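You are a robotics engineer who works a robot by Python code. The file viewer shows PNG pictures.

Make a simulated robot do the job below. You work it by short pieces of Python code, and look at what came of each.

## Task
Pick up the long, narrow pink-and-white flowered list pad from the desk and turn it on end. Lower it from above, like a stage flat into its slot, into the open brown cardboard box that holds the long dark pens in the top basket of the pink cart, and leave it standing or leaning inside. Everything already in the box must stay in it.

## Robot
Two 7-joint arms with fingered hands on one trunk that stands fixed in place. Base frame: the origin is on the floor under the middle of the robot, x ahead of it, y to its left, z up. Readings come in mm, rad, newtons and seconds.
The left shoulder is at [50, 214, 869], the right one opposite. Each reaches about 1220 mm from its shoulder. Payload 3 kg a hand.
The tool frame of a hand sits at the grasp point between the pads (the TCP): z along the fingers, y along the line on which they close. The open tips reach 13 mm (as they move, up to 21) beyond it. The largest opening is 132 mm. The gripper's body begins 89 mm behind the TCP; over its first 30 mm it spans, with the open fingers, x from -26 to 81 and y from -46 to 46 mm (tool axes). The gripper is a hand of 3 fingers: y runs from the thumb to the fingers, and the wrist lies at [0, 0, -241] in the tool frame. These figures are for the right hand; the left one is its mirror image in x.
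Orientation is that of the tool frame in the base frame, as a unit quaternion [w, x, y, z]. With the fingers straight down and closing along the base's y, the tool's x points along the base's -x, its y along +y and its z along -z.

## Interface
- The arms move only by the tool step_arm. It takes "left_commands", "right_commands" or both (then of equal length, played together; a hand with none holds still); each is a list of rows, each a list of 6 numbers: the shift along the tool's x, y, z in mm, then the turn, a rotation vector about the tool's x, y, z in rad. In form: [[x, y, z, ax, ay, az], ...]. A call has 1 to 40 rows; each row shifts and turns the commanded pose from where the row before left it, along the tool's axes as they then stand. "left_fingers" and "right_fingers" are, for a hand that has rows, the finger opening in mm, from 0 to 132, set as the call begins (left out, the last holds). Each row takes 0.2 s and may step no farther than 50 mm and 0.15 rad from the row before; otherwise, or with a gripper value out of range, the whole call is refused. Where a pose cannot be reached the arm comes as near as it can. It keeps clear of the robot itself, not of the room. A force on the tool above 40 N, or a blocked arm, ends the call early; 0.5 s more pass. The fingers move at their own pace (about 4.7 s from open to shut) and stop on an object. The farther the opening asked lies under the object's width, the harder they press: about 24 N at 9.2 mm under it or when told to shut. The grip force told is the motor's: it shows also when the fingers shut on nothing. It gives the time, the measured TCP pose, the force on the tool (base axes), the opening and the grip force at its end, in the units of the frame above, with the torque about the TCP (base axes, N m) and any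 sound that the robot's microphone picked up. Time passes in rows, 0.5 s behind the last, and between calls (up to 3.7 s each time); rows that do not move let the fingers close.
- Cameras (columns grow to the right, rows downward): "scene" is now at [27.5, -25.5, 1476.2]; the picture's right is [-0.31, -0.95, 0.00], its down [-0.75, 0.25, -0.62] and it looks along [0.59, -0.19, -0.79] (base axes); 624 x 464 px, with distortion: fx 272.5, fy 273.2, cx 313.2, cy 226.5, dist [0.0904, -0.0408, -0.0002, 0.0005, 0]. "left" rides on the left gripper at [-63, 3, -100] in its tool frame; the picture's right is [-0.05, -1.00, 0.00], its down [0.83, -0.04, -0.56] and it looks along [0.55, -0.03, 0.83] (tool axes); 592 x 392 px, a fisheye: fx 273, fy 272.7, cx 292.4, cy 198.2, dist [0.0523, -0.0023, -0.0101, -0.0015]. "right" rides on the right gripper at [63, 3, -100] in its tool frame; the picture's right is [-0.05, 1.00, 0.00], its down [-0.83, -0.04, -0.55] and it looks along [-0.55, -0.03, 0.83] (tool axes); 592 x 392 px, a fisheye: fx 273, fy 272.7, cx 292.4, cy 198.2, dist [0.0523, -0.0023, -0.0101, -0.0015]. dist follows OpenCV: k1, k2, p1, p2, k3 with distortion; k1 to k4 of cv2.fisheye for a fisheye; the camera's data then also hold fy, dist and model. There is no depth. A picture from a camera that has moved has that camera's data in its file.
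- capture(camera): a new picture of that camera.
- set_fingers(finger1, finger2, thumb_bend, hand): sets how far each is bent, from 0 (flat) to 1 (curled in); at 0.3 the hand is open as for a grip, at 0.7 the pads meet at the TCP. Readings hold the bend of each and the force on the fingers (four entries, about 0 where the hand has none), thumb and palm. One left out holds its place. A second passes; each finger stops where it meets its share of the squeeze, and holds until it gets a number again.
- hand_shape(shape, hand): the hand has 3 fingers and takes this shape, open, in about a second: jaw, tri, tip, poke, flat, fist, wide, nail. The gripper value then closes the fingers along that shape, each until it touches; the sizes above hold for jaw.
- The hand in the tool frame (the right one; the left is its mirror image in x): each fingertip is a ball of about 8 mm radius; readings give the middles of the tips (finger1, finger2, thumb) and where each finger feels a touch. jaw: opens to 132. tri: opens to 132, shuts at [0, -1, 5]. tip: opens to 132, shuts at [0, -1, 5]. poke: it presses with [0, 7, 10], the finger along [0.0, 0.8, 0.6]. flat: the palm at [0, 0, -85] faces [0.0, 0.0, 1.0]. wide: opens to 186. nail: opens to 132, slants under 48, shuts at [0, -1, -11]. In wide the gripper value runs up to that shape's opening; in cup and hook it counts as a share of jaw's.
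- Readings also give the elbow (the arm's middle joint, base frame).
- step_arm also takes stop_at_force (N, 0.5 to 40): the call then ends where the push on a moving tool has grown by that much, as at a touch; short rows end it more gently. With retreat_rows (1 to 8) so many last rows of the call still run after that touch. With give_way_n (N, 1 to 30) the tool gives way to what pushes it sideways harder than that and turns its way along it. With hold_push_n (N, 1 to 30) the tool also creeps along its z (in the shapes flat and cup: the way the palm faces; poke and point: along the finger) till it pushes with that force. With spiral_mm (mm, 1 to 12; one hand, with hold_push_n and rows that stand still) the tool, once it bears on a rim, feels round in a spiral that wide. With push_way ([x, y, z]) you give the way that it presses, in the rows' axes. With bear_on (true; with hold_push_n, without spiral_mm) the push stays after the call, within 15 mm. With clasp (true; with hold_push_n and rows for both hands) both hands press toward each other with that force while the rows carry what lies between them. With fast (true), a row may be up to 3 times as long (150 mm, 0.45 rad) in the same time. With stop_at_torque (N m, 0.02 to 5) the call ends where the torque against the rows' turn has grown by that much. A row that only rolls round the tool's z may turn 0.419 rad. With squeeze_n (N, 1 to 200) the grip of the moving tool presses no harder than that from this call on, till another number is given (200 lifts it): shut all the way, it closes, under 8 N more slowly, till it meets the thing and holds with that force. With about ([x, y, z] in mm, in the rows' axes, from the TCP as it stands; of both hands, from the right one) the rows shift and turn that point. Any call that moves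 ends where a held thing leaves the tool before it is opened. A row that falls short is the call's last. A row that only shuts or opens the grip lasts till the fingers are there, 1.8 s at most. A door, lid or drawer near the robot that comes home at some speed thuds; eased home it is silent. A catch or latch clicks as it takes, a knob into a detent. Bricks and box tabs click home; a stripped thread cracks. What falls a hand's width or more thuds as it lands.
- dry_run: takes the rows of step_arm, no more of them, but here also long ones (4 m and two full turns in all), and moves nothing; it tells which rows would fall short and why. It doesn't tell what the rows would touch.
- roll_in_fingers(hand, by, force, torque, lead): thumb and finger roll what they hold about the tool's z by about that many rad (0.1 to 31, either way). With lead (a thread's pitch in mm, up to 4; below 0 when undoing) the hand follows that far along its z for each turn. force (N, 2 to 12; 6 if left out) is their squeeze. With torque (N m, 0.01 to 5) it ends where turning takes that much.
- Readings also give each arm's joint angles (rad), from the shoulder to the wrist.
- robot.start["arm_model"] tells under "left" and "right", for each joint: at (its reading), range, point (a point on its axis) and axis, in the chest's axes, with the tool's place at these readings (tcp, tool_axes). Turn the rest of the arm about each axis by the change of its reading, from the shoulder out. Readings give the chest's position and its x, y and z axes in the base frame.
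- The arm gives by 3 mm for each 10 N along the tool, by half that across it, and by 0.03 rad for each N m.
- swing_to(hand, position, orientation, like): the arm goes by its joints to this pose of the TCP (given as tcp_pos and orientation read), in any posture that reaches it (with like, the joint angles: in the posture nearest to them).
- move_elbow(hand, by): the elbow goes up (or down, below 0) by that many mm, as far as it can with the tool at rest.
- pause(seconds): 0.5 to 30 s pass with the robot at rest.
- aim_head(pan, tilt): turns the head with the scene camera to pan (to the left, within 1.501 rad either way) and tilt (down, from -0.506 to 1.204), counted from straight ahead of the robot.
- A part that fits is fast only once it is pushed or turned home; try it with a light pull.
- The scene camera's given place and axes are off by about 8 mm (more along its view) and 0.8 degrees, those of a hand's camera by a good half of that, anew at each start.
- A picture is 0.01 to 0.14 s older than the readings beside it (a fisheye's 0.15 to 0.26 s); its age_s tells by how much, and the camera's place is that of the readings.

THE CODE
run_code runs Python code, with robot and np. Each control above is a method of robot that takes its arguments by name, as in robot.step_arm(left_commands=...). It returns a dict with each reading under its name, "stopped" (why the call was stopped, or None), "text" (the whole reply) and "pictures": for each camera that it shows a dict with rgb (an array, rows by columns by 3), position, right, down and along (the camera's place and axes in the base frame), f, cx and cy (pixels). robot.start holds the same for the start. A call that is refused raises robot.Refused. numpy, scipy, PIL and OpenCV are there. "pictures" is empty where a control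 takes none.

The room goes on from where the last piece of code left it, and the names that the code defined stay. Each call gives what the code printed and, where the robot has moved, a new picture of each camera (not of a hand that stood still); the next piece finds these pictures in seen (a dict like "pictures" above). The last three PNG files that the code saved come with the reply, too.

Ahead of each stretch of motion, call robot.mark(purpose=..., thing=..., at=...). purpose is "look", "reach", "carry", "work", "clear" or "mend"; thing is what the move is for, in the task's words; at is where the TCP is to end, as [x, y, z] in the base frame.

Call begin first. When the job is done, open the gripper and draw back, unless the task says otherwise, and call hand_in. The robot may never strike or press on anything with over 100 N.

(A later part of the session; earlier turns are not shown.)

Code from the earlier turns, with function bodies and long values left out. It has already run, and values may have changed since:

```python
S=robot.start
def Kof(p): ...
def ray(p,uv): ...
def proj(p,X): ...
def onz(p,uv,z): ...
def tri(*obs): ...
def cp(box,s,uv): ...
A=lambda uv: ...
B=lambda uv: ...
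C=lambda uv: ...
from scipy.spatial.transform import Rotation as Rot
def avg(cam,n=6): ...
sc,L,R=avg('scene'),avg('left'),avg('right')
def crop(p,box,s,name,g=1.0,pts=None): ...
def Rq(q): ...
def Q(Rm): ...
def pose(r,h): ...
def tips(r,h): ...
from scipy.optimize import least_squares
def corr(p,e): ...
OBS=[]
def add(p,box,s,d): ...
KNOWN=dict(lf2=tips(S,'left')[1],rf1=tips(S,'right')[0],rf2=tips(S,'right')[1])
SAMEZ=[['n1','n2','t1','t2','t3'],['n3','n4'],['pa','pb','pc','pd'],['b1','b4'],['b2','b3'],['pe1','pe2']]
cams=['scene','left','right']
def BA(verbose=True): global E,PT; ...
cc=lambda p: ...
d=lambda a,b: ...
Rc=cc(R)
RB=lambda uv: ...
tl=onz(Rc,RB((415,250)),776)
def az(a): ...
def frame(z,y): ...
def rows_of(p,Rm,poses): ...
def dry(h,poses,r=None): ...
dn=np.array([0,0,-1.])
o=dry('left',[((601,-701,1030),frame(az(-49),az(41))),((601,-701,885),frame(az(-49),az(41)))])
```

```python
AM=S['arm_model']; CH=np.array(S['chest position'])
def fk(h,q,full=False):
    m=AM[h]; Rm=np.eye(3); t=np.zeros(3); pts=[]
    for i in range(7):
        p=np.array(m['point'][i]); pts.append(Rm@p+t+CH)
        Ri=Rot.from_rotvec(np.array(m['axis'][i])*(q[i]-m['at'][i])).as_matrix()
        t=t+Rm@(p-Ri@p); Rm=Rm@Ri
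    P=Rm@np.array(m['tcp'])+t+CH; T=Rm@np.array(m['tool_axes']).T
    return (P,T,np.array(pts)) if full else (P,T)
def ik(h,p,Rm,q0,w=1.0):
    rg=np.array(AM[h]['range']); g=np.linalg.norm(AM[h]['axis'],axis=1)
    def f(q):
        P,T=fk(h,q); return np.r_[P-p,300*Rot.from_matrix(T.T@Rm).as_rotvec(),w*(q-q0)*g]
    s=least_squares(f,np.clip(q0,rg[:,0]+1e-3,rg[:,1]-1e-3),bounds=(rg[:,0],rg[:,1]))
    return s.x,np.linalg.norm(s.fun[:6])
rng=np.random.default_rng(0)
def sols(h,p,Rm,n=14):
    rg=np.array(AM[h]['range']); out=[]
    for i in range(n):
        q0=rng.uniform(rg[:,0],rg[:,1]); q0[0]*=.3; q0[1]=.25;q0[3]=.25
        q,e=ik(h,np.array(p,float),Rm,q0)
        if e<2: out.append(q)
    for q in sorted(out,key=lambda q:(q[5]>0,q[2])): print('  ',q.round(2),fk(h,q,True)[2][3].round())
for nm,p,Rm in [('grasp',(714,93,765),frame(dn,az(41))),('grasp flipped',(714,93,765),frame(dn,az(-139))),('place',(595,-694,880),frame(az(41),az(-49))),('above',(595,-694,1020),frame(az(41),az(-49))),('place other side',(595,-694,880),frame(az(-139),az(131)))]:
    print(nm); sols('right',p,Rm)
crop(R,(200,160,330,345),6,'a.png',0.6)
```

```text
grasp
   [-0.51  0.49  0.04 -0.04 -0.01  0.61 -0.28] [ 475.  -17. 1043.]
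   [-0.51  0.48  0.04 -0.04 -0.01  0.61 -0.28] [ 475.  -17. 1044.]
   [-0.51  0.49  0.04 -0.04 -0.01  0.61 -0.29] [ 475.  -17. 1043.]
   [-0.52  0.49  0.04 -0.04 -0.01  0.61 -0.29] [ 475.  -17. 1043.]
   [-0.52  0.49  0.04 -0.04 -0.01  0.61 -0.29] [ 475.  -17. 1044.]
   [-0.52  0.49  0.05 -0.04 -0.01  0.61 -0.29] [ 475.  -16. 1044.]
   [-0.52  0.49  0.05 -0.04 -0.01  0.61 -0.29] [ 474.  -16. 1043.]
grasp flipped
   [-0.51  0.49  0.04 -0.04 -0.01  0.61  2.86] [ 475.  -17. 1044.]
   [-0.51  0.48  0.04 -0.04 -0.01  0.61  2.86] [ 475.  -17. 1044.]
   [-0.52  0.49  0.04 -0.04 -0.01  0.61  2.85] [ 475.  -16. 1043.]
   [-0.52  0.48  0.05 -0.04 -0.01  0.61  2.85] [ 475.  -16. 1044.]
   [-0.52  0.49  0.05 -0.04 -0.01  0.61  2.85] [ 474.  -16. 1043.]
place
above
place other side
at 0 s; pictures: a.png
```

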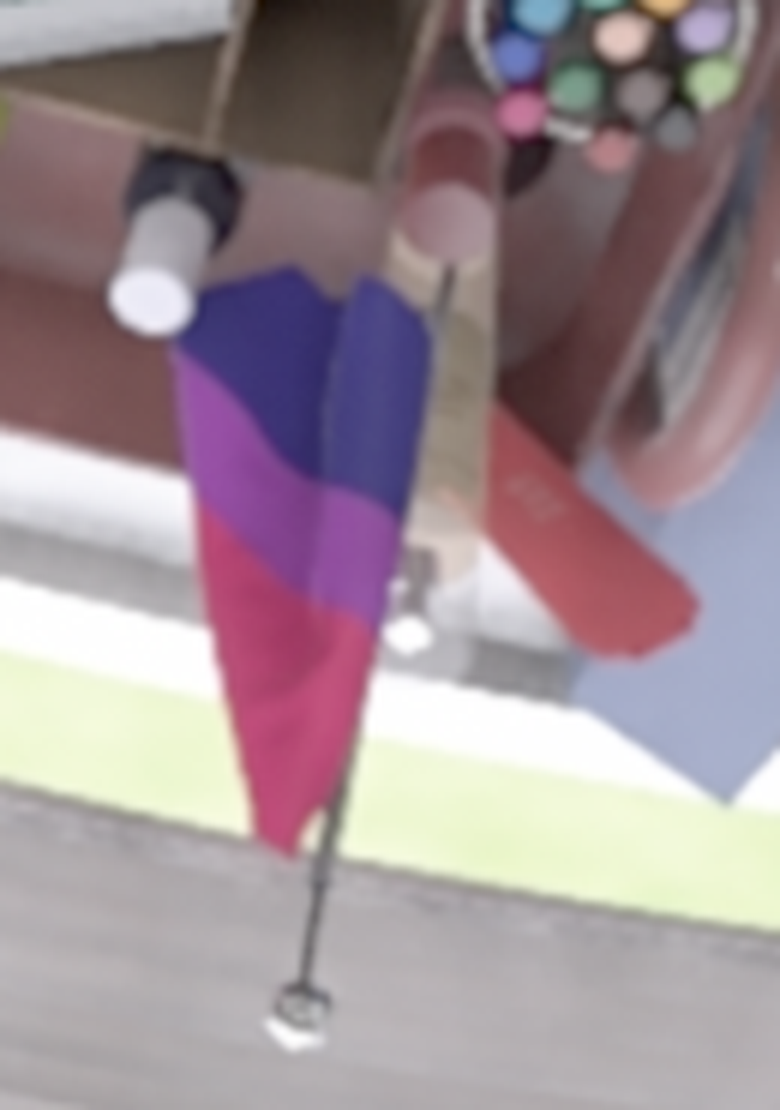

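```python
def sols(h,p,Rm,n=20,k=3):
    rg=np.array(AM[h]['range']); out=[]
    for i in range(n):
        q0=rng.uniform(rg[:,0],rg[:,1]); q0[0]=q0[0]*.4+.6; q0[1]=.25;q0[3]=.25
        q,e=ik(h,np.array(p,float),Rm,q0,.3); out.append((e,q))
    for e,q in sorted(out,key=lambda a:a[0])[:k]: print('  ',round(e,1),q.round(2),fk(h,q,True)[2][3].round())
up=-dn
for a in (41,31,21,11):
  for t in (0,15):
    z=az(a)*np.cos(np.radians(t))+dn*np.sin(np.radians(t))
    print(a,t); sols('right',(595,-694,880),frame(z,az(a-90)),12,2)
for zz in (880,1020):
    o=robot.dry_run(right_commands=rows_of(*pose(S,'right'),[((595,-694,1030),frame(dn,az(-49))),((595,-694,zz),frame(az(41),az(-49)))]));print(o['text'])
scc=cc(sc)
F=lambda uv:cp((200,160),6,uv); SB=lambda uv:cp((380,100),8,uv)
for a,b in [((293,266),(478,545)),((433,345),(433,440)),((175,345),(581,505)),((203,505),(600,385)),((322,485),(527,352)),((400,522),(494,322)),((375,630),(524,262)),((368,275),(452,478))]:
    print(tri((Rc,F(a)),(scc,SB(b))))
```

```text
41 0
   35.4 [ 0.97  0.54  0.15  0.05  1.47  0.63 -0.29] [ 220. -629.  969.]
   35.4 [ 0.97  0.54  0.15  0.05  1.47  0.63 -0.29] [ 220. -629.  969.]
41 15
   20.6 [ 0.96  0.52  0.14  0.03  1.24  0.62 -0.2 ] [ 233. -634. 1005.]
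   20.6 [ 0.96  0.52  0.14  0.03  1.24  0.62 -0.2 ] [ 233. -634. 1005.]
31 0
   4.4 [ 0.97  0.55  0.15  0.06  1.52  0.6  -0.31] [ 217. -627.  961.]
   4.4 [ 0.97  0.55  0.15  0.06  1.52  0.6  -0.31] [ 217. -627.  961.]
31 15
   0.0 [ 0.75  0.49  0.09  0.15 -1.77 -0.45  2.67] [ 344. -576. 1043.]
   0.0 [ 1.11  0.48  0.05  0.12  1.25  0.55 -0.37] [ 221. -649. 1053.]
21 0
   0.0 [ 1.12  0.48 -0.18  0.19 -1.26 -0.42  2.45] [ 319. -583. 1047.]
   0.0 [ 0.89  0.48  0.23  0.21  1.43  0.55 -0.74] [ 220. -641. 1047.]
21 15
   0.0 [ 1.    0.43 -0.11  0.25 -1.44 -0.37  2.43] [ 339. -578. 1111.]
   0.0 [ 0.59  0.44  0.22  0.24 -1.73 -0.39  2.46] [ 349. -569. 1101.]
11 0
   0.0 [ 1.43  0.46 -0.2   0.29  1.89  0.48 -0.99] [ 201. -645. 1069.]
   0.0 [ 1.78  0.56 -0.39  0.09  1.66  0.4  -0.45] [ 144. -609.  961.]
11 15
   0.0 [ 0.59  0.4   0.49  0.25  1.04  0.43 -0.7 ] [ 210. -611. 1113.]
   0.0 [ 0.39  0.4   0.38  0.27 -1.74 -0.34  2.37] [ 342. -552. 1127.]
every row is in reach
right fingertips at the last pose, as now bent (base frame): [[648.0, -746.0, 892.0], [648.0, -746.0, 868.0], [550.0, -635.0, 880.0]]
every row is in reach
right fingertips at the last pose, as now bent (base frame): [[648.0, -746.0, 1032.0], [648.0, -746.0, 1008.0], [549.0, -635.0, 1020.0]]
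(array([ 666.6, -762.6,  764.8]), [0.3, 0.3])
(array([ 666.4, -705.4,  840.8]), [0.5, 0.5])
(array([ 660.2, -802.5,  784.8]), [2.0, 2.0])
(array([ 675.9, -792.2,  845.1]), [3.2, 3.2])
(array([ 662.7, -731.7,  883.4]), [1.1, 1.1])
(array([ 671.3, -714.1,  897. ]), [0.5, 0.5])
(array([ 683. , -727.6,  915.9]), [0.4, 0.4])
(array([ 647.8, -710.8,  830.5]), [3.6, 3.6])
at 0 s; pictures: scene
```

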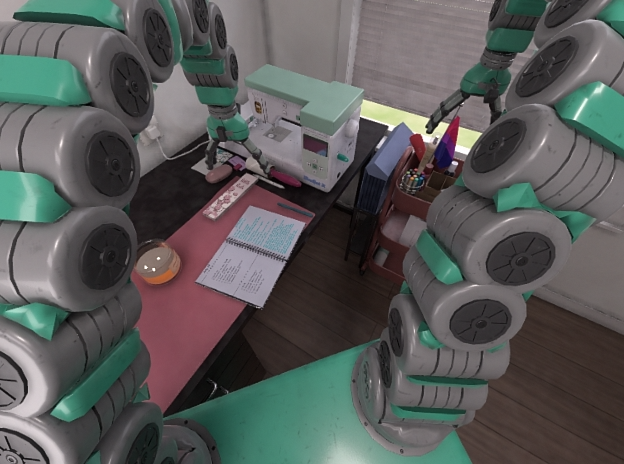

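```python
Lc=cc(L)
for dz in (8,10,12,14,16):
    print(dz,(proj(scc,PT['pb']-[0,0,dz])[0]-(180,140)+.5)*7-.5,(proj(Rc,PT['pc']-[0,0,dz])[0]-(470,0)+.5)*6-.5,(proj(Lc,PT['pb']-[0,0,dz])[0]-(130,0)+.5)*6-.5)
print(0,(proj(scc,PT['pb'])[0]-(180,140)+.5)*7-.5,(proj(Rc,PT['pc'])[0]-(470,0)+.5)*6-.5,(proj(Lc,PT['pb'])[0]-(130,0)+.5)*6-.5)
print('wall',onz(scc,(140,178),750),onz(scc,(205,134),750),onz(Lc,(8,180),750),onz(Lc,(38,272),750))
print('jar',onz(scc,(158,268),780))
print('machine',onz(scc,(327,192),750),[onz(scc,(332,125),z) for z in (1000,1030,1060)])
print('handle',tri((scc,SB((235,385))),(Rc,C((965,835)))))
crop(L,(0,100,300,392),4,'a.png',0.6)
```

```text
8 [247.551 564.834] [578.937 723.949] [388.257 581.323]
10 [248.701 567.45 ] [575.292 721.848] [391.241 579.189]
12 [249.847 570.057] [571.656 719.759] [394.196 577.078]
14 [250.988 572.655] [568.029 717.681] [397.124 574.99 ]
16 [252.125 575.243] [564.41  715.615] [400.024 572.924]
0 [242.909 554.277] [593.6   732.467] [376.028 590.097]
wall [962.836 334.627 750.   ] [1178.374   83.981  750.   ] [770.733 587.259 750.   ] [543.968 815.241 750.   ]
jar [525.071 260.207 780.   ]
machine [ 690.971 -307.914  750.   ] [array([ 724.479, -321.122, 1000.   ]), array([ 681.028, -302.554, 1030.   ]), array([ 637.576, -283.986, 1060.   ])]
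handle (array([ 789.1, -696.5,  783.2]), [3.2, 3.2])
at 0 s; pictures: a.png
```

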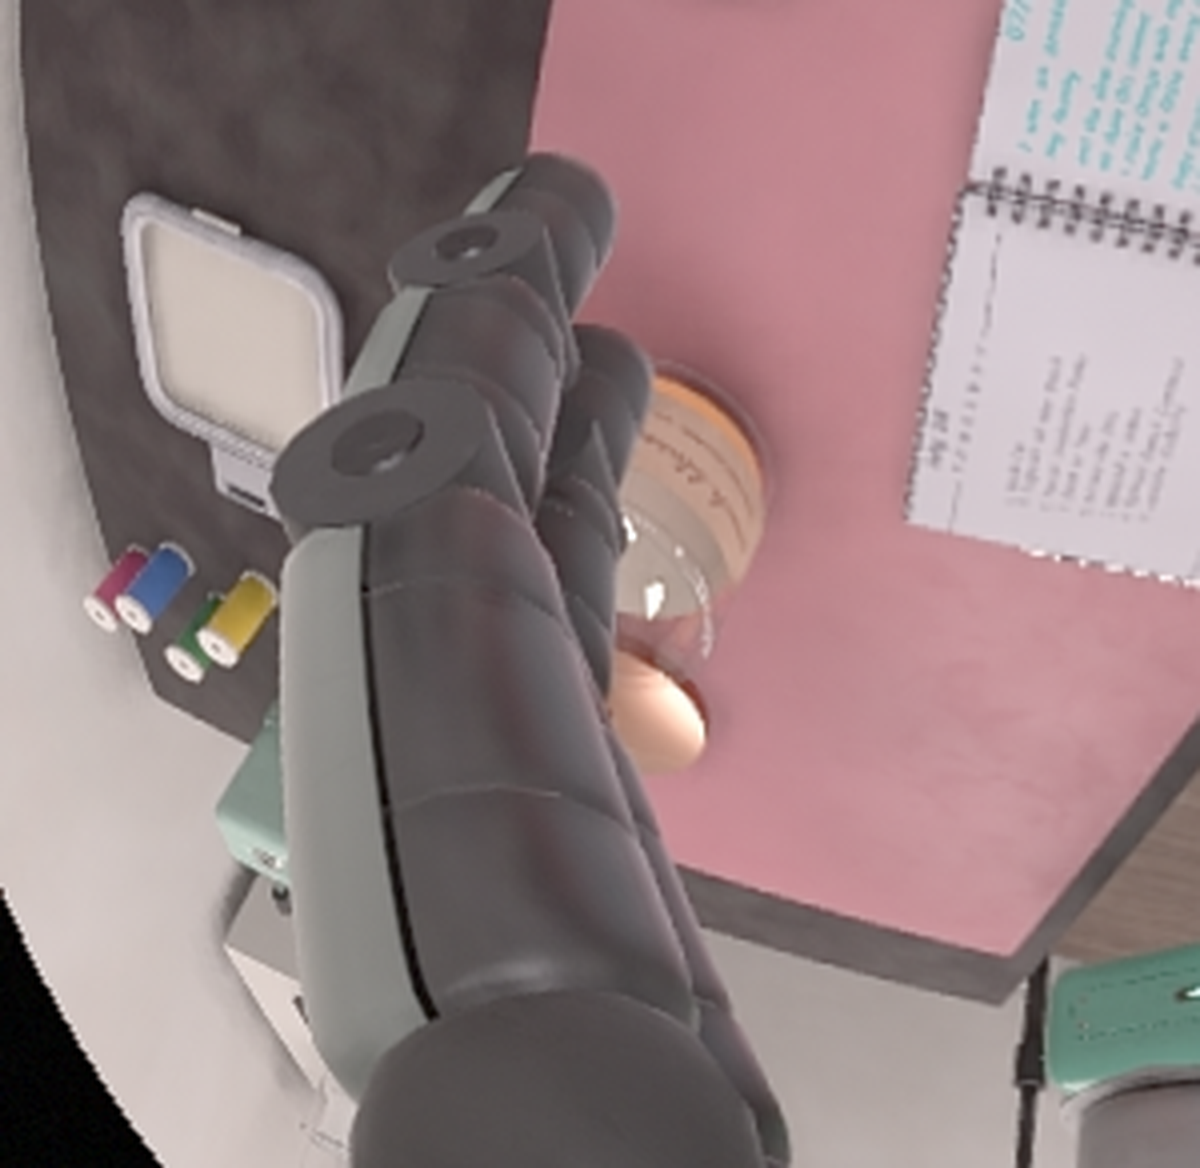

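```python
from scipy.interpolate import CubicSpline
from scipy.spatial.transform import RotationSpline
def path(wps,n,ease=True):
    P=np.array([w[0] for w in wps],float); Rs=Rot.from_matrix([w[1] for w in wps])
    seg=[max(np.linalg.norm(P[i+1]-P[i]),330*(Rs[i].inv()*Rs[i+1]).magnitude(),1e-3) for i in range(len(P)-1)]
    s=np.r_[0,np.cumsum(seg)]; s/=s[-1]
    k=np.arange(n)+.5; v=np.minimum(1,np.minimum(k,n-k)/max(1,min(3.,n/3))) if ease else np.ones(n)
    u=np.cumsum(v)/v.sum(); u[-1]=1
    return list(zip(CubicSpline(s,P,bc_type='natural')(u),RotationSpline(s,Rs)(u).as_matrix()))
def mx(rows): r=np.array(rows); return np.linalg.norm(r[:,:3],axis=1).max().round(1),np.linalg.norm(r[:,3:],axis=1).max().round(3)
Rz=lambda a:Rot.from_rotvec([0,0,np.radians(a)]).as_matrix()
pl,Rl=pose(S,'left'); pr,Rr=pose(S,'right')
RG=frame(dn,az(41.3))
N=22
lp=path([(pl,Rl),((640,200,1010),Rz(20)@Rl),((555,415,1030),Rz(43)@Rl)],15); lp+= [lp[-1]]*(N-15)
rp=path([(pr,Rr),((520,-310,1060),frame(dn,az(56))),((610,-60,975),frame(dn,az(47))),((713,94,845),RG)],N)
lrows,rrows=rows_of(pl,Rl,lp),rows_of(pr,Rr,rp)
print(mx(lrows),mx(rrows))
print(robot.dry_run(left_commands=lrows+[[0]*6],right_commands=rrows+[[0,0,75,0,0,0]])['text'])
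# the whole carry, coarse
def Rcar(pitch,yaw): return Rz(yaw)@RG@Rot.from_rotvec([0,np.radians(pitch),0]).as_matrix()
print(Rcar(90,-90))
car=[((713,94,772),RG),((713,94,840),RG),((620,20,970),Rcar(25,-10)),((500,-200,1060),Rcar(65,-40)),((500,-480,1070),Rcar(88,-75)),((595,-694,1020),Rcar(90,-90)),((595,-694,875),Rcar(90,-90)),((620,-672,872),Rcar(82,-90))]
r2=rows_of(*rp[-1],car)
print(robot.dry_run(left_commands=lrows+[[0]*6]*len(r2),right_commands=rrows+r2)['text'])
```

```text
(np.float64(38.4), np.float64(0.066)) (np.float64(41.3), np.float64(0.024))
every row is in reach
left fingertips at the last pose, as now bent (base frame): [[546.0, 489.0, 1026.0], [523.0, 482.0, 1026.0], [575.0, 342.0, 1027.0]]
right fingertips at the last pose, as now bent (base frame): [[759.0, 152.0, 765.0], [775.0, 134.0, 765.0], [656.0, 45.0, 766.0]]
[[ 0.     0.66   0.751]
 [ 0.    -0.751  0.66 ]
 [ 1.     0.    -0.   ]]
every row is in reach
left fingertips at the last pose, as now bent (base frame): [[546.0, 489.0, 1026.0], [523.0, 482.0, 1026.0], [575.0, 342.0, 1027.0]]
right fingertips at the last pose, as now bent (base frame): [[675.0, -723.0, 884.0], [672.0, -725.0, 860.0], [574.0, -613.0, 872.0]]
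at 0 s; pictures: scene
```

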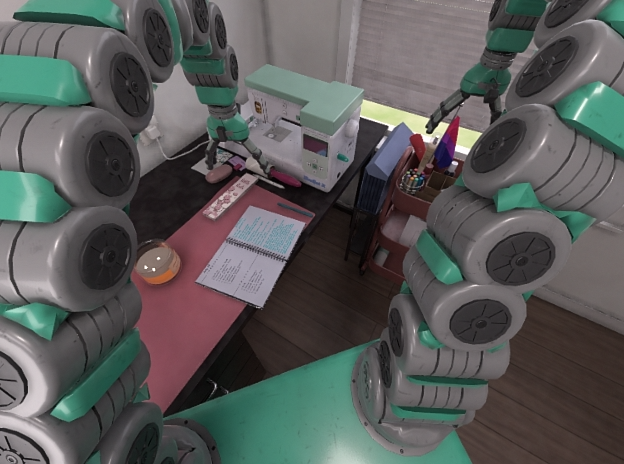

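```python
def show(r):
    print(r['stopped'],{k[6:]:v for k,v in r.items() if k.startswith('right_')}, [ (k,v) for k,v in r.items() if 'sound' in k])
robot.mark(purpose='reach',thing='pink-and-white flowered list pad',at=[713,94,845])
r=robot.step_arm(left_commands=lrows,right_commands=rrows,right_fingers=78)
print(r['text'])
cmd=rp[-1]
R1=avg('right',4);R1['cam']='right'; sc1=avg('scene');sc1['cam']='scene'
crop(cc(R1),(0,0,592,392),2,'a.png',0.8,[PT[k] for k in ('pa','pb','pc','pd','n1','n2','n4','n5','t1','t2','t3')])
crop(cc(sc1),(380,100,540,260),7,'b.png',0.6)
```

```text
clock: 4.9
left_tcp_pos: [553.0, 415.2, 1029.5]
left_orientation: [0.0, -0.137, 0.991, 0.001]
left_wrist_force: [-0.1, 0.5, 0.6]
left_ft_torque: [0.0, 0.01, 0.02]
left_width: 131.7
left_finger_force: 0.0
left_shape: jaw
left_bend: [0.3, 0.3, 0.3]
left_finger forces: [0.0, 0.0, 0.0, 0.0, 0.1, 0.0]
left_fingertips: [[-12.6, 73.8, 5.0], [12.3, 74.2, 4.8], [-0.3, -74.5, 4.0]]
left_joint angles: [0.23, 0.127, 0.124, 0.342, -0.236, 0.459, 1.566]
left_elbow: [327.2, 348.4, 1410.8]
right_tcp_pos: [711.6, 95.2, 843.4]
right_orientation: [0.001, 0.412, 0.911, 0.0]
right_wrist_force: [-0.3, 0.9, -0.4]
right_ft_torque: [0.02, -0.01, -0.01]
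right_width: 77.6
right_finger_force: 0.1
right_shape: jaw
right_bend: [0.47, 0.47, 0.47]
right_finger forces: [0.0, 0.1, 0.1, 0.1, 0.0, 0.0]
right_fingertips: [[12.2, 47.5, 5.9], [-12.1, 47.3, 6.7], [0.3, -48.0, 3.9]]
right_joint angles: [-0.19, 0.36, -0.175, 0.157, 0.162, 0.469, -0.246]
right_elbow: [499.1, -12.9, 1218.2]
left joints allow a turn about the tool's z of: [4.712, -1.745]
right joints allow a turn about the tool's z of: [3.316, -2.967]
chest position: [-0.4, 1.1, 952.9]
chest axes: [[1.0, 0.0, 0.0], [0.0, 1.0, 0.0], [0.0, 0.0, 1.0]]
head pan, tilt: [-0.318, 0.908]
at 5 s; pictures: scene, right, left, a.png, b.png
```

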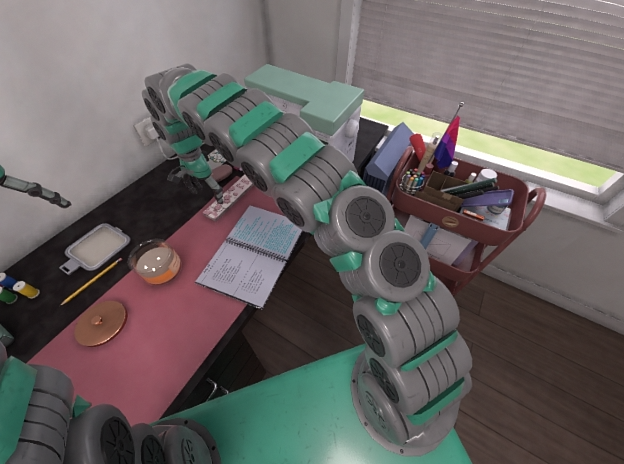

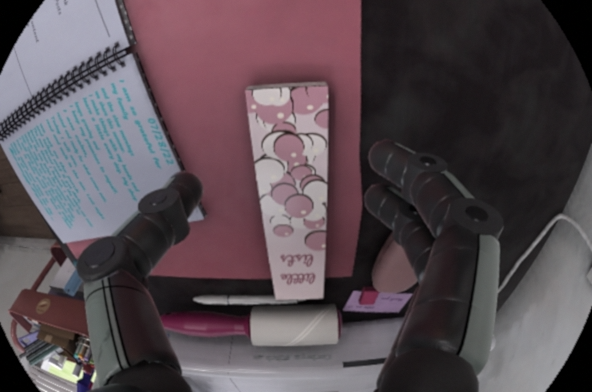

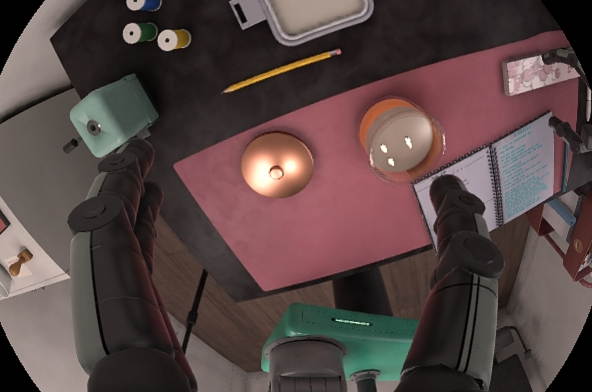

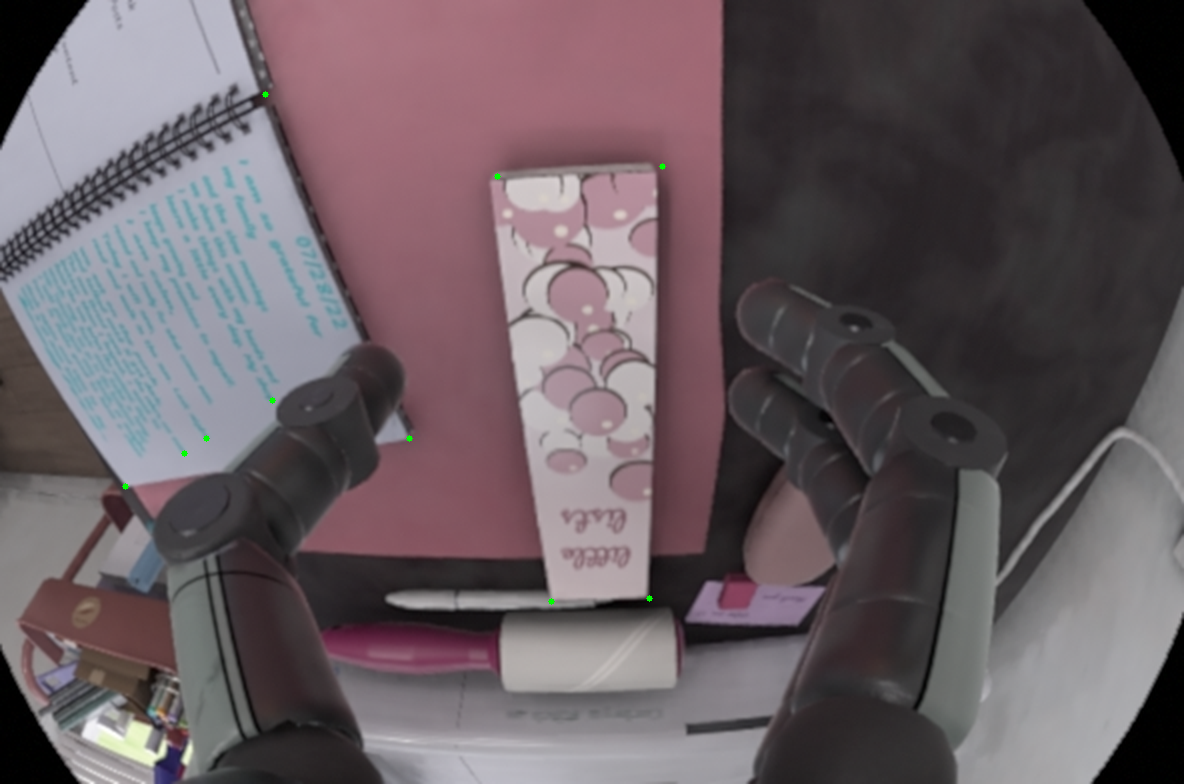

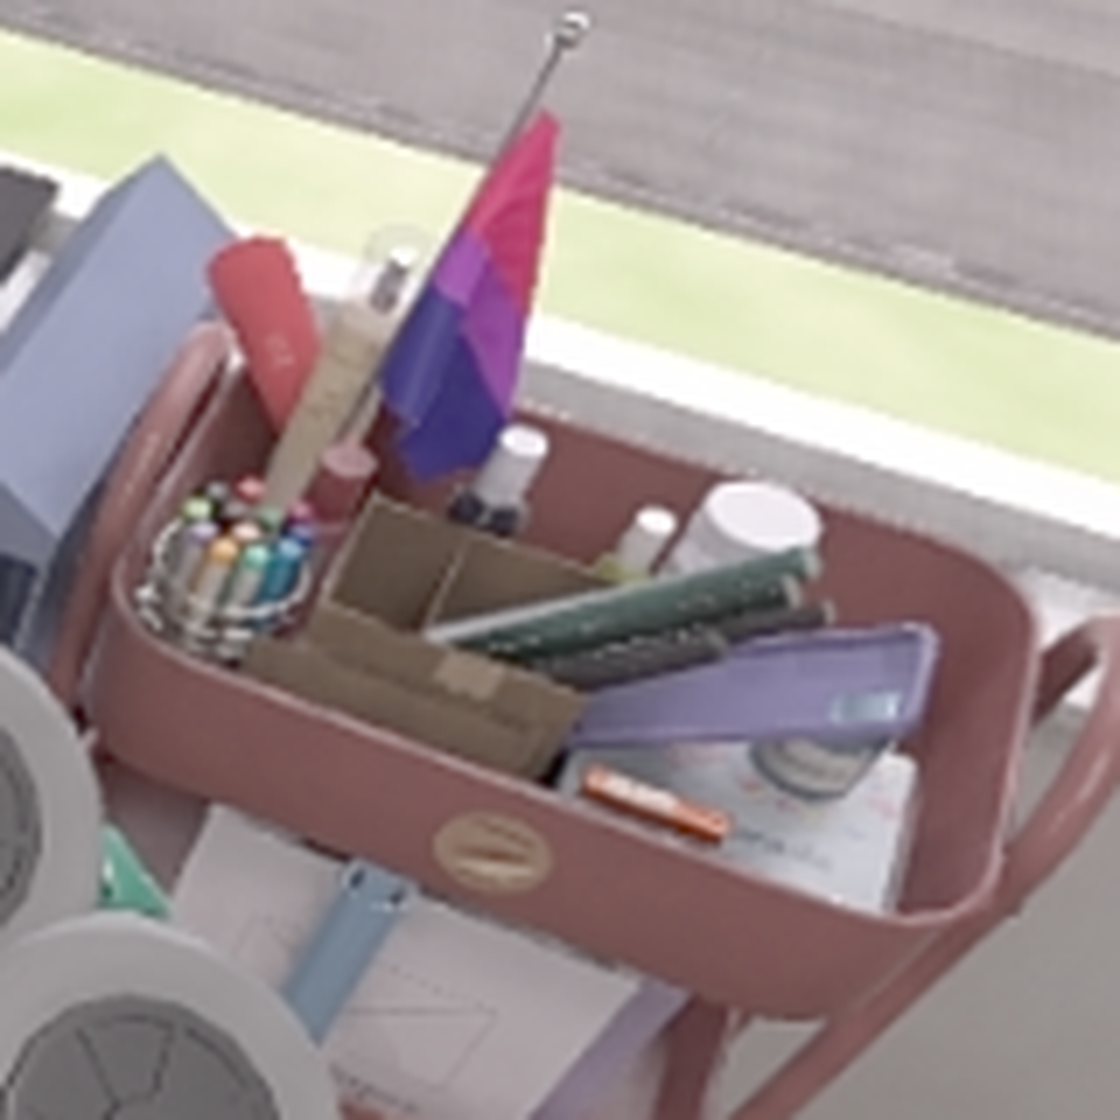

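```python
crop(R1,(235,70,345,120),8,'a.png',0.8)
crop(R1,(250,270,345,315),8,'b.png',0.8)
crop(R1,(40,30,220,260),5,'c.png',0.8)
s1=cc(sc1); S1=lambda uv:cp((380,100),7,uv)
print('pens',tri((s1,S1((808,562))),(Rc,RB((90,520)))),tri((s1,S1((830,612))),(Rc,RB((45,385)))),tri((s1,S1((792,592))),(Rc,RB((108,445)))))
print('box corner',tri((s1,S1((583,697))),(Rc,RB((415,250)))))
print('purple',tri((s1,S1((930,630))),(Rc,C((200,538)))),'white',tri((s1,S1((763,517))),(Rc,RB((200,700)))))
print('handle',tri((s1,S1((1105,630))),(Rc,C((80,595)))))
```

```text
pens (array([ 491.2, -821.4,  839.2]), [0.6, 0.6]) (array([ 458.1, -802.6,  842.9]), [1.3, 1.3]) (array([ 479.6, -805.1,  835.3]), [1.0, 1.0])
box corner (array([ 492.3, -735.4,  773.9]), [0.3, 0.3])
purple (array([ 465.2, -898.4,  794.8]), [0.9, 0.9]) white (array([ 556.9, -873. ,  797. ]), [2.6, 2.6])
handle (array([ 446.1, -993.8,  784. ]), [0.3, 0.3])
at 5 s; pictures: a.png, b.png, c.png
```

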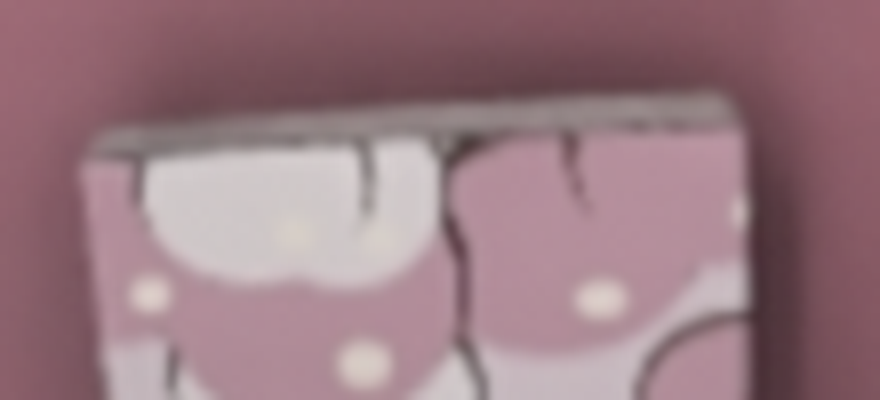

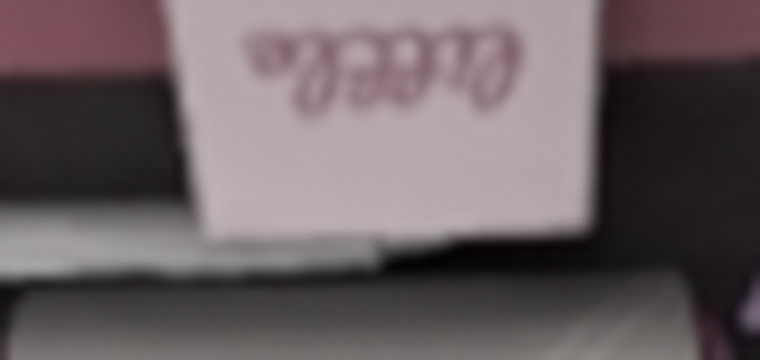

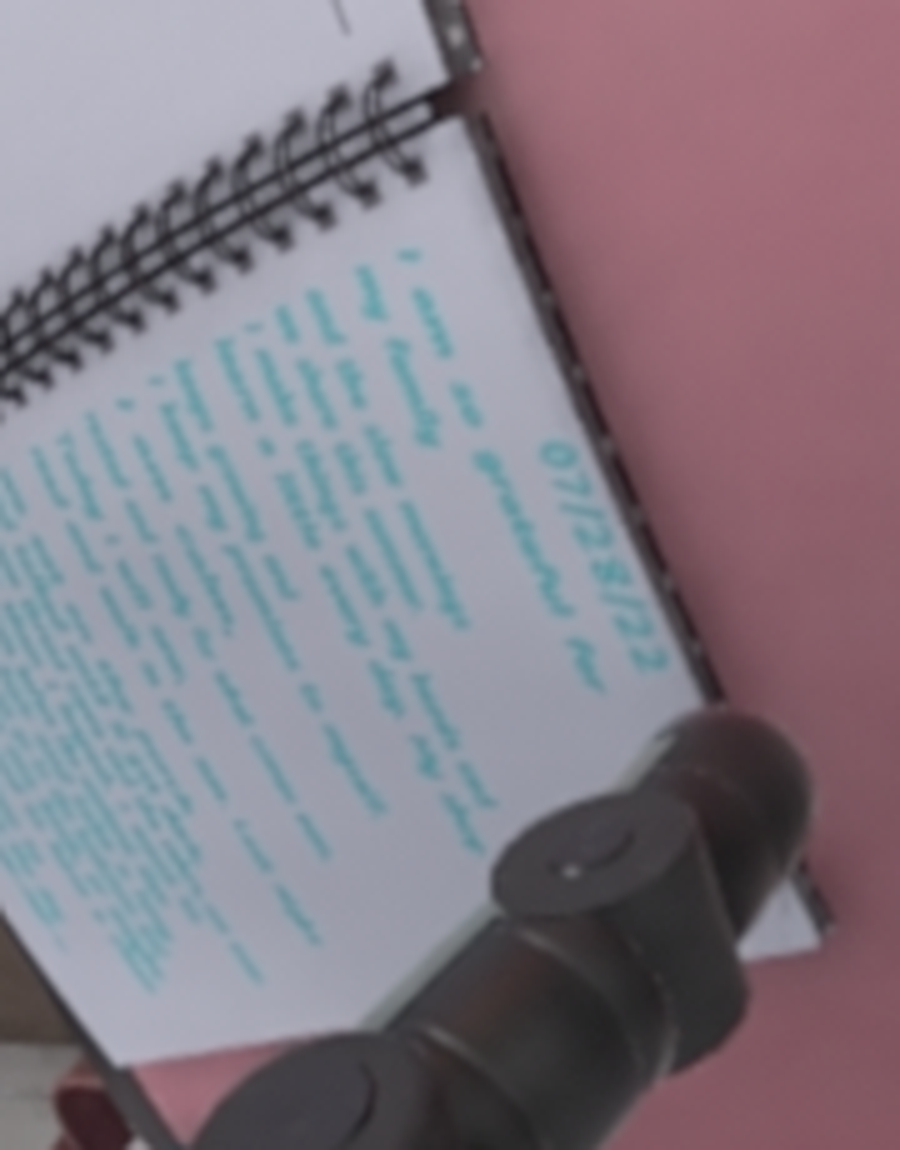

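```python
add(R1,(235,70),8,dict(pb=(82,162),pa=(746,128)))
add(R1,(250,270),8,dict(pc=(205,240),pd=(593,234)))
add(R1,(40,30),5,dict(n1=(821,946),n2=(116,1067),t1=(478,852),t2=(319,944),t3=(258,982)))
add(sc1,(380,100),7,dict(b5=(583,697)));add(R,(130,80),6,dict(b5=(415,250)))
OBS[:]=[o for o in OBS if not(o[1]=='flag' and o[0] is sc)]; add(sc1,(380,100),7,dict(flag=(571,28)))
SAMEZ[3]=['b1','b4','b5']
BA()
print(d('pa','pb'),d('pc','pd'),d('pa','pd'),d('pb','pc'),d('b1','b2'),d('b1','b4'),d('b2','b3'))
R1c=cc(R1); zt=np.mean([PT[k][2] for k in('pa','pb','pc','pd')])
pc_={k:onz(R1c,uv,zt) for p,k,uv in OBS if p is R1 and k[0]=='p'}; print(pc_)
near=(pc_['pa']+pc_['pb'])/2; far=(pc_['pc']+pc_['pd'])/2; dd=(far-near)/np.linalg.norm(far-near)
print(near,np.degrees(np.arctan2(dd[1],dd[0])),near+26*dd)
```

```text
{'scene': array([-1.914, -1.776, -1.606, -0.011,  0.013, -0.009]), 'left': array([-0.556,  0.402, -0.93 , -0.001,  0.002, -0.002]), 'right': array([ 0.75 ,  0.382, -1.931, -0.016,  0.003,  0.   ])} 21.40069272505032
b1 [ 588.8 -648.4  776.5] [2.4 1.7 3. ] [0.1, 0.5]
b2 [ 651.3 -721.   774. ] [3.1 2.5 4.4] [0.1, 0.5]
b3 [ 614.7 -753.9  773.7] [2.9 2.8 4.4] [0.2, 0.5]
b4 [ 552.4 -684.2  776.1] [2.3 1.9 3. ] [0.1, 0.3]
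b5 [ 492.6 -734.7  776.2] [2.2 2.1 3. ] [0.2, 0.1]
bt [ 631.7 -778.9  815. ] [3.7 4.3 5.8] [0.0, 0.0]
fc [ 670.9 -730.7  986.1] [7.6 6.9 6.4] [0.4, 0.2]
flag [ 678.2 -731.9 1019.5] [9.5 8.4 6.6] [0.0, 0.0]
fo [ 961.2 -761.7  785.8] [8.7 4.3 6.8] [0.4, 0.2]
ft [ 657.7 -698.5  802.5] [3.5 2.7 5. ] [0.1, 0.3]
lf2 [653.4  50.7 987.7] [1.8 1.5 1.7] [0.2]
mg [ 625.  -630.3  782.8] [2.7 1.8 4.1] [0.1, 0.2]
ml [ 664.8 -618.9  785. ] [3.  1.8 4.1] [0.1, 0.2]
mo [ 632.7 -615.7  785.4] [2.7 1.7 3.9] [0.0, 0.1]
mp [ 647.2 -668.9  784.2] [3.1 2.2 4.6] [0.1, 0.2]
mr [ 668.5 -652.6  787.1] [3.2 2.1 4.5] [0.1, 0.2]
n1 [705.1 -23.6 759.5] [1.5 1.4 1.8] [0.2, 0.4, 0.3, 0.1]
n2 [ 572.6 -186.3  759.1] [1.7 1.6 1.7] [0.3, 0.4, 0.3, 0.2]
n3 [333.    8.5 754.7] [2.1 1.8 2.4] [0.0, 0.1]
n4 [466.5 173.5 754.6] [1.8 1.9 2.4] [0.2, 0.2]
n5 [586.1  74.  758.4] [1.7 1.7 2.6] [0.0, 0.1]
n6 [451.  -90.2 753.8] [2.  1.7 2.4] [0.3, 0.6]
pa [713.7 132.3 765.2] [1.5 1.5 2. ] [0.2, 0.4, 0.1]
pb [672.7  96.3 765.3] [1.5 1.5 1.9] [0.2, 0.6, 0.2]
pc [825.5 -77.5 764.4] [1.6 1.6 1.9] [0.6, 0.4, 0.2]
pd [867.8 -40.7 765.1] [1.7 1.5 1.9] [0.2, 0.2, 0.1]
pe1 [ 685.3 -118.   759.2] [1.7 1.5 1.9] [0.3, 0.4, 0.5]
pe2 [ 593.  -218.8  759.6] [1.7 1.6 1.8] [0.1, 0.7, 0.2]
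rf1 [ 531.3 -508.  1063.4] [1.7 1.6 1.6] [0.1]
rf2 [ 552.6 -517.3 1063.4] [1.7 1.6 1.6] [0.1]
t1 [641.7 -47.  759.9] [1.6 1.5 1.8] [0.1, 0.3, 0.1]
t2 [617.4 -95.7 760.2] [1.6 1.5 1.7] [0.3, 0.5, 0.6, 0.3]
t3 [ 607.1 -118.2  760.5] [1.6 1.5 1.7] [0.4, 0.5, 0.6, 0.4]
wp [ 750.5 -163.1  758.3] [2.3 2.1 2.8] [0.1, 0.1]
54.5 56.0 231.7 231.4 95.8 51.1 49.2
{'pb': array([672.613,  96.145, 764.995]), 'pa': array([713.792, 132.23 , 764.995]), 'pc': array([824.894, -76.471, 764.995]), 'pd': array([868.161, -40.978, 764.995])}
[693.202 114.188 764.995] -48.43590049664145 [710.452  94.734 764.995]
at 5 s; pictures: none, as the robot has not moved
```

```python
def go(wps,n,ease=True,**kw):
    global r
    p0=pose(r,'right'); rows=rows_of(*p0,path([p0]+list(wps),n,ease))
    r=robot.step_arm(right_commands=rows,**kw); brief(r); return r
def brief(r):
    print('stopped',r['stopped']); print('\n'.join(l for l in r['text'].split('\n') if not l.startswith(('left','chest','head'))))
RG=frame(dn,az(41.5))
RGt=RG@Rot.from_rotvec([0,np.radians(-4),0]).as_matrix()@Rot.from_rotvec([np.radians(-1.3),0,0]).as_matrix()
print(RGt[:,2]@dd,(np.array(r['right_fingertips'])@RGt.T)[:,2])
G=near+22.5*dd
robot.mark(purpose='reach',thing='pink-and-white flowered list pad',at=[float(G[0]),float(G[1]),768])
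go([((G[0],G[1],775),RGt)],5,right_fingers=70)
go([((G[0],G[1],763),RGt)],8,ease=False,stop_at_force=2.5)
print(tips(r,'right'))
```

```text
0.06976385682564708 [-5.66  -4.767 -4.997]
stopped None
clock: 6.3
right_tcp_pos: [708.7, 95.7, 777.0]
right_orientation: [0.035, 0.408, 0.912, -0.003]
right_wrist_force: [-0.3, 0.1, -0.7]
right_ft_torque: [0.04, 0.02, 0.01]
right_width: 69.2
right_finger_force: 0.0
right_shape: jaw
right_bend: [0.49, 0.49, 0.49]
right_finger forces: [0.1, 0.1, 0.0, 0.1, 0.1, 0.0]
right_fingertips: [[12.2, 42.1, 6.3], [-12.3, 43.4, 5.3], [-0.4, -44.0, 3.8]]
right_joint angles: [-0.19, 0.368, -0.208, 0.199, 0.131, 0.393, -0.209]
right_elbow: [497.7, 5.3, 1188.3]
right joints allow a turn about the tool's z of: [3.142, -2.967]
stopped stopped in row 8 (right hand): the force on the tool changed by as much as was asked; the commanded pose now lies on the row's line, as far along as the tool got
clock: 8.4
right_tcp_pos: [707.1, 96.2, 767.5]
right_orientation: [0.036, 0.409, 0.912, -0.005]
right_wrist_force: [0.0, -0.7, 1.5]
right_ft_torque: [-0.02, 0.06, -0.01]
right_width: 69.5
right_finger_force: 0.0
right_shape: jaw
right_bend: [0.49, 0.49, 0.49]
right_finger forces: [0.2, 0.0, 0.0, 0.0, 1.0, 0.1]
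right_fingertips: [[12.2, 42.1, 6.3], [-12.3, 43.4, 5.3], [-0.4, -44.0, 3.8]]
right_touch: [-, -, [4.9, -48.6, 13.5]]
right_joint angles: [-0.19, 0.372, -0.211, 0.201, 0.126, 0.386, -0.199]
right_elbow: [497.9, 9.0, 1181.2]
right joints allow a turn about the tool's z of: [3.142, -2.967]
stopped in row 8 (right hand): the force on the tool changed by as much as was asked; the commanded pose now lies on the row's line, as far along as the tool got
[[730.811 133.069 761.221]
 [747.962 115.71  763.954]
 [674.77   66.473 762.844]]
at 8 s; pictures: scene, right
```

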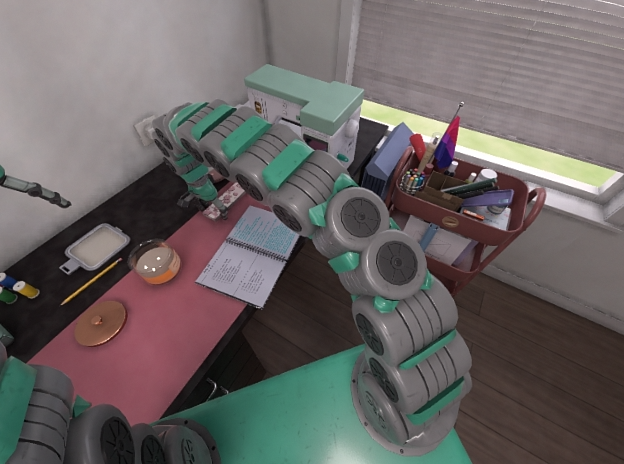

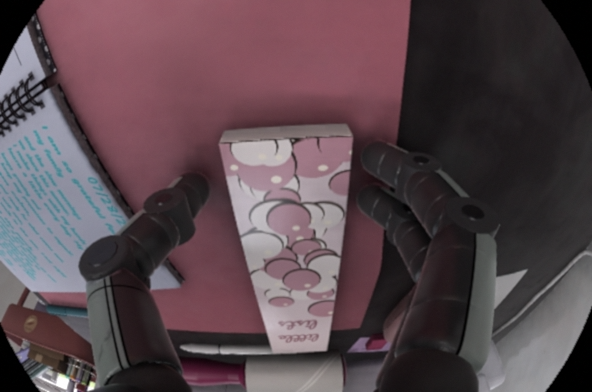

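```python
R2=avg('right',4);R2['cam']='right'; r_touch=r
r=robot.step_arm(right_commands=[[0,0,0,0,0,0]],right_fingers=42,squeeze_n=22); brief(r)
print(tips(r,'right'))
R3=avg('right',4);R3['cam']='right'; r_grip=r
crop(cc(R2),(170,100,420,260),5,'a.png',0.7,[PT['pa'],PT['pb'],PT['pa']-[0,0,12],PT['pb']-[0,0,12]]+list(tips(r_touch,'right')))
crop(cc(R3),(170,100,420,370),4,'b.png',0.7,[PT[k] for k in('pa','pb','pc','pd')]+list(tips(r,'right')))
```

```text
stopped None
clock: 9.7
right_tcp_pos: [707.0, 96.2, 767.4]
right_orientation: [0.036, 0.409, 0.912, -0.005]
right_wrist_force: [0.0, 0.8, 2.0]
right_mean force: [-0.49, -0.19, 1.27]
right_ft_torque: [-0.04, 0.01, -0.02]
right_width: 49.5
right_finger_force: 20.6
right_shape: jaw
right_bend: [0.55, 0.55, 0.55]
right_finger forces: [9.9, 10.2, 0.0, 0.0, 21.5, 0.0]
right_fingertips: [[12.2, 32.2, 4.7], [-12.2, 33.0, 4.8], [-0.2, -33.6, 4.4]]
right_touch: [[11.2, 26.9, 5.1], [-11.8, 26.8, 4.7], [0.3, -29.3, 4.9]]
right_joint angles: [-0.19, 0.372, -0.211, 0.201, 0.126, 0.386, -0.199]
right_elbow: [497.9, 9.0, 1181.2]
right joints allow a turn about the tool's z of: [3.142, -2.967]
[[723.226 126.542 762.516]
 [740.005 108.883 764.134]
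 [682.334  73.52  762.343]]
at 10 s; pictures: scene, right, a.png, b.png
```

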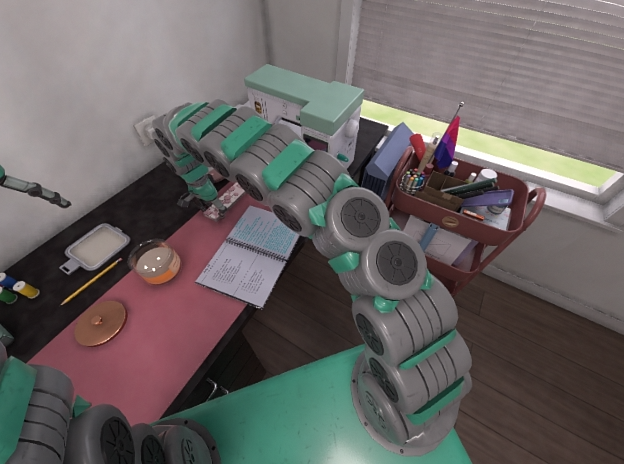

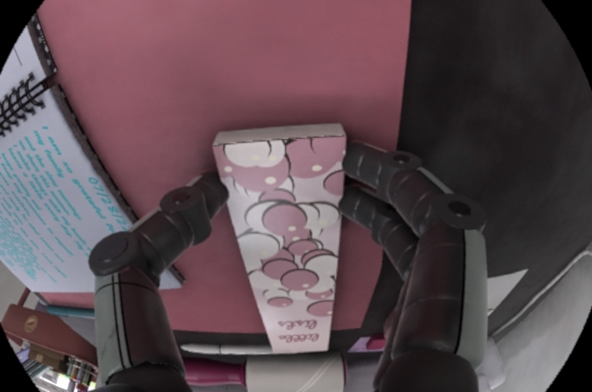

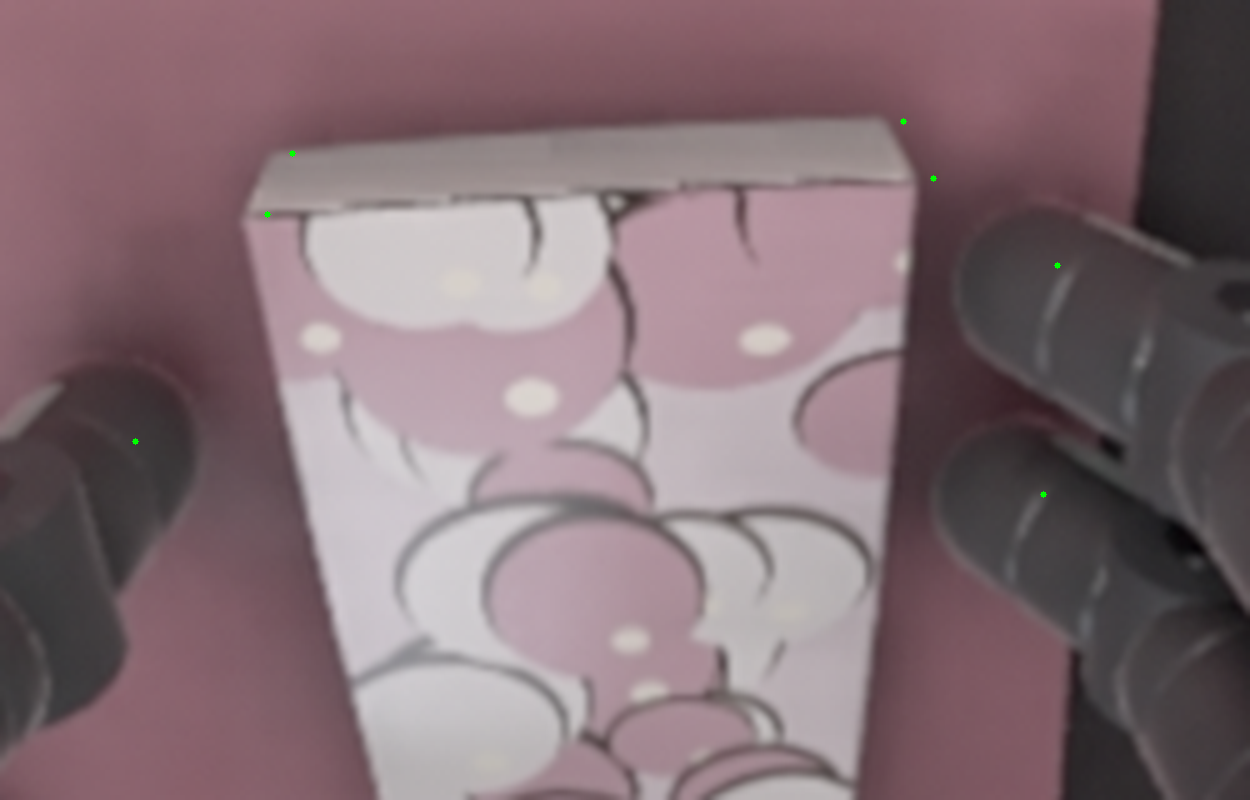

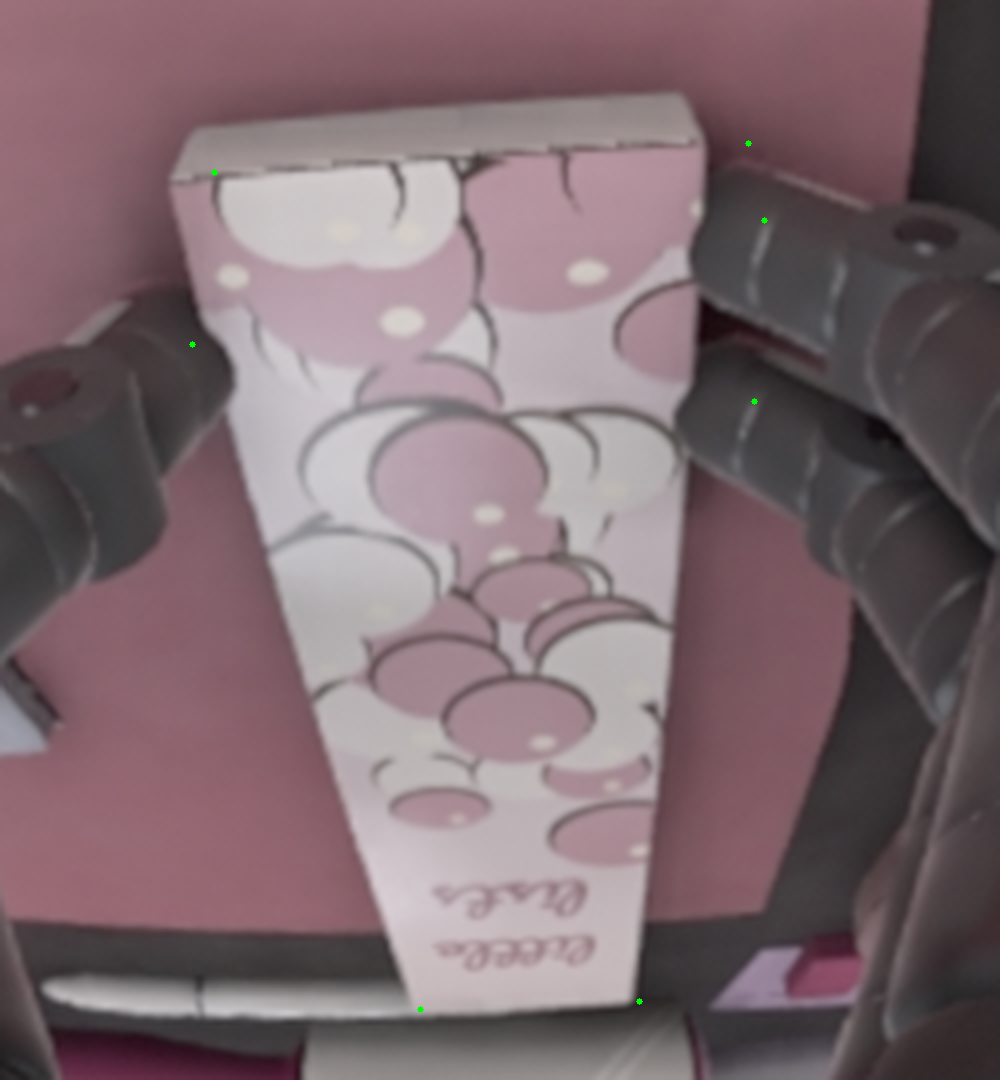

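```python
pg,Rg=pose(r_grip,'right')
Ry=lambda a:Rot.from_rotvec(az(41.5)*np.radians(a)).as_matrix()
print(Ry(10)@dd)
robot.mark(purpose='carry',thing='pink-and-white flowered list pad',at=[615,-678,885])
go([(pg+[0,0,55]-12*dd,Ry(7)@Rg)],5)
R4=avg('right',4);R4['cam']='right'
crop(cc(R4),(170,100,420,370),4,'b.png',0.7)
```

```text
[ 0.653 -0.737 -0.174]
stopped None
clock: 11.2
right_tcp_pos: [700.0, 106.3, 820.7]
right_orientation: [-0.019, 0.412, 0.911, 0.019]
right_wrist_force: [0.4, 0.3, -1.3]
right_ft_torque: [0.05, 0.08, 0.04]
right_width: 49.5
right_finger_force: 19.4
right_shape: jaw
right_bend: [0.55, 0.55, 0.55]
right_finger forces: [10.2, 8.8, 0.1, 0.1, 19.2, 0.0]
right_fingertips: [[12.2, 32.2, 4.7], [-12.2, 33.0, 4.8], [-0.2, -33.6, 4.4]]
right_touch: [[11.1, 26.7, 5.7], [-11.6, 26.8, 5.0], [0.2, -27.6, 3.8]]
right_joint angles: [-0.206, 0.358, -0.166, 0.182, 0.215, 0.44, -0.278]
right_elbow: [503.9, -11.6, 1211.2]
right joints allow a turn about the tool's z of: [3.316, -2.967]
at 11 s; pictures: scene, right, b.png
```

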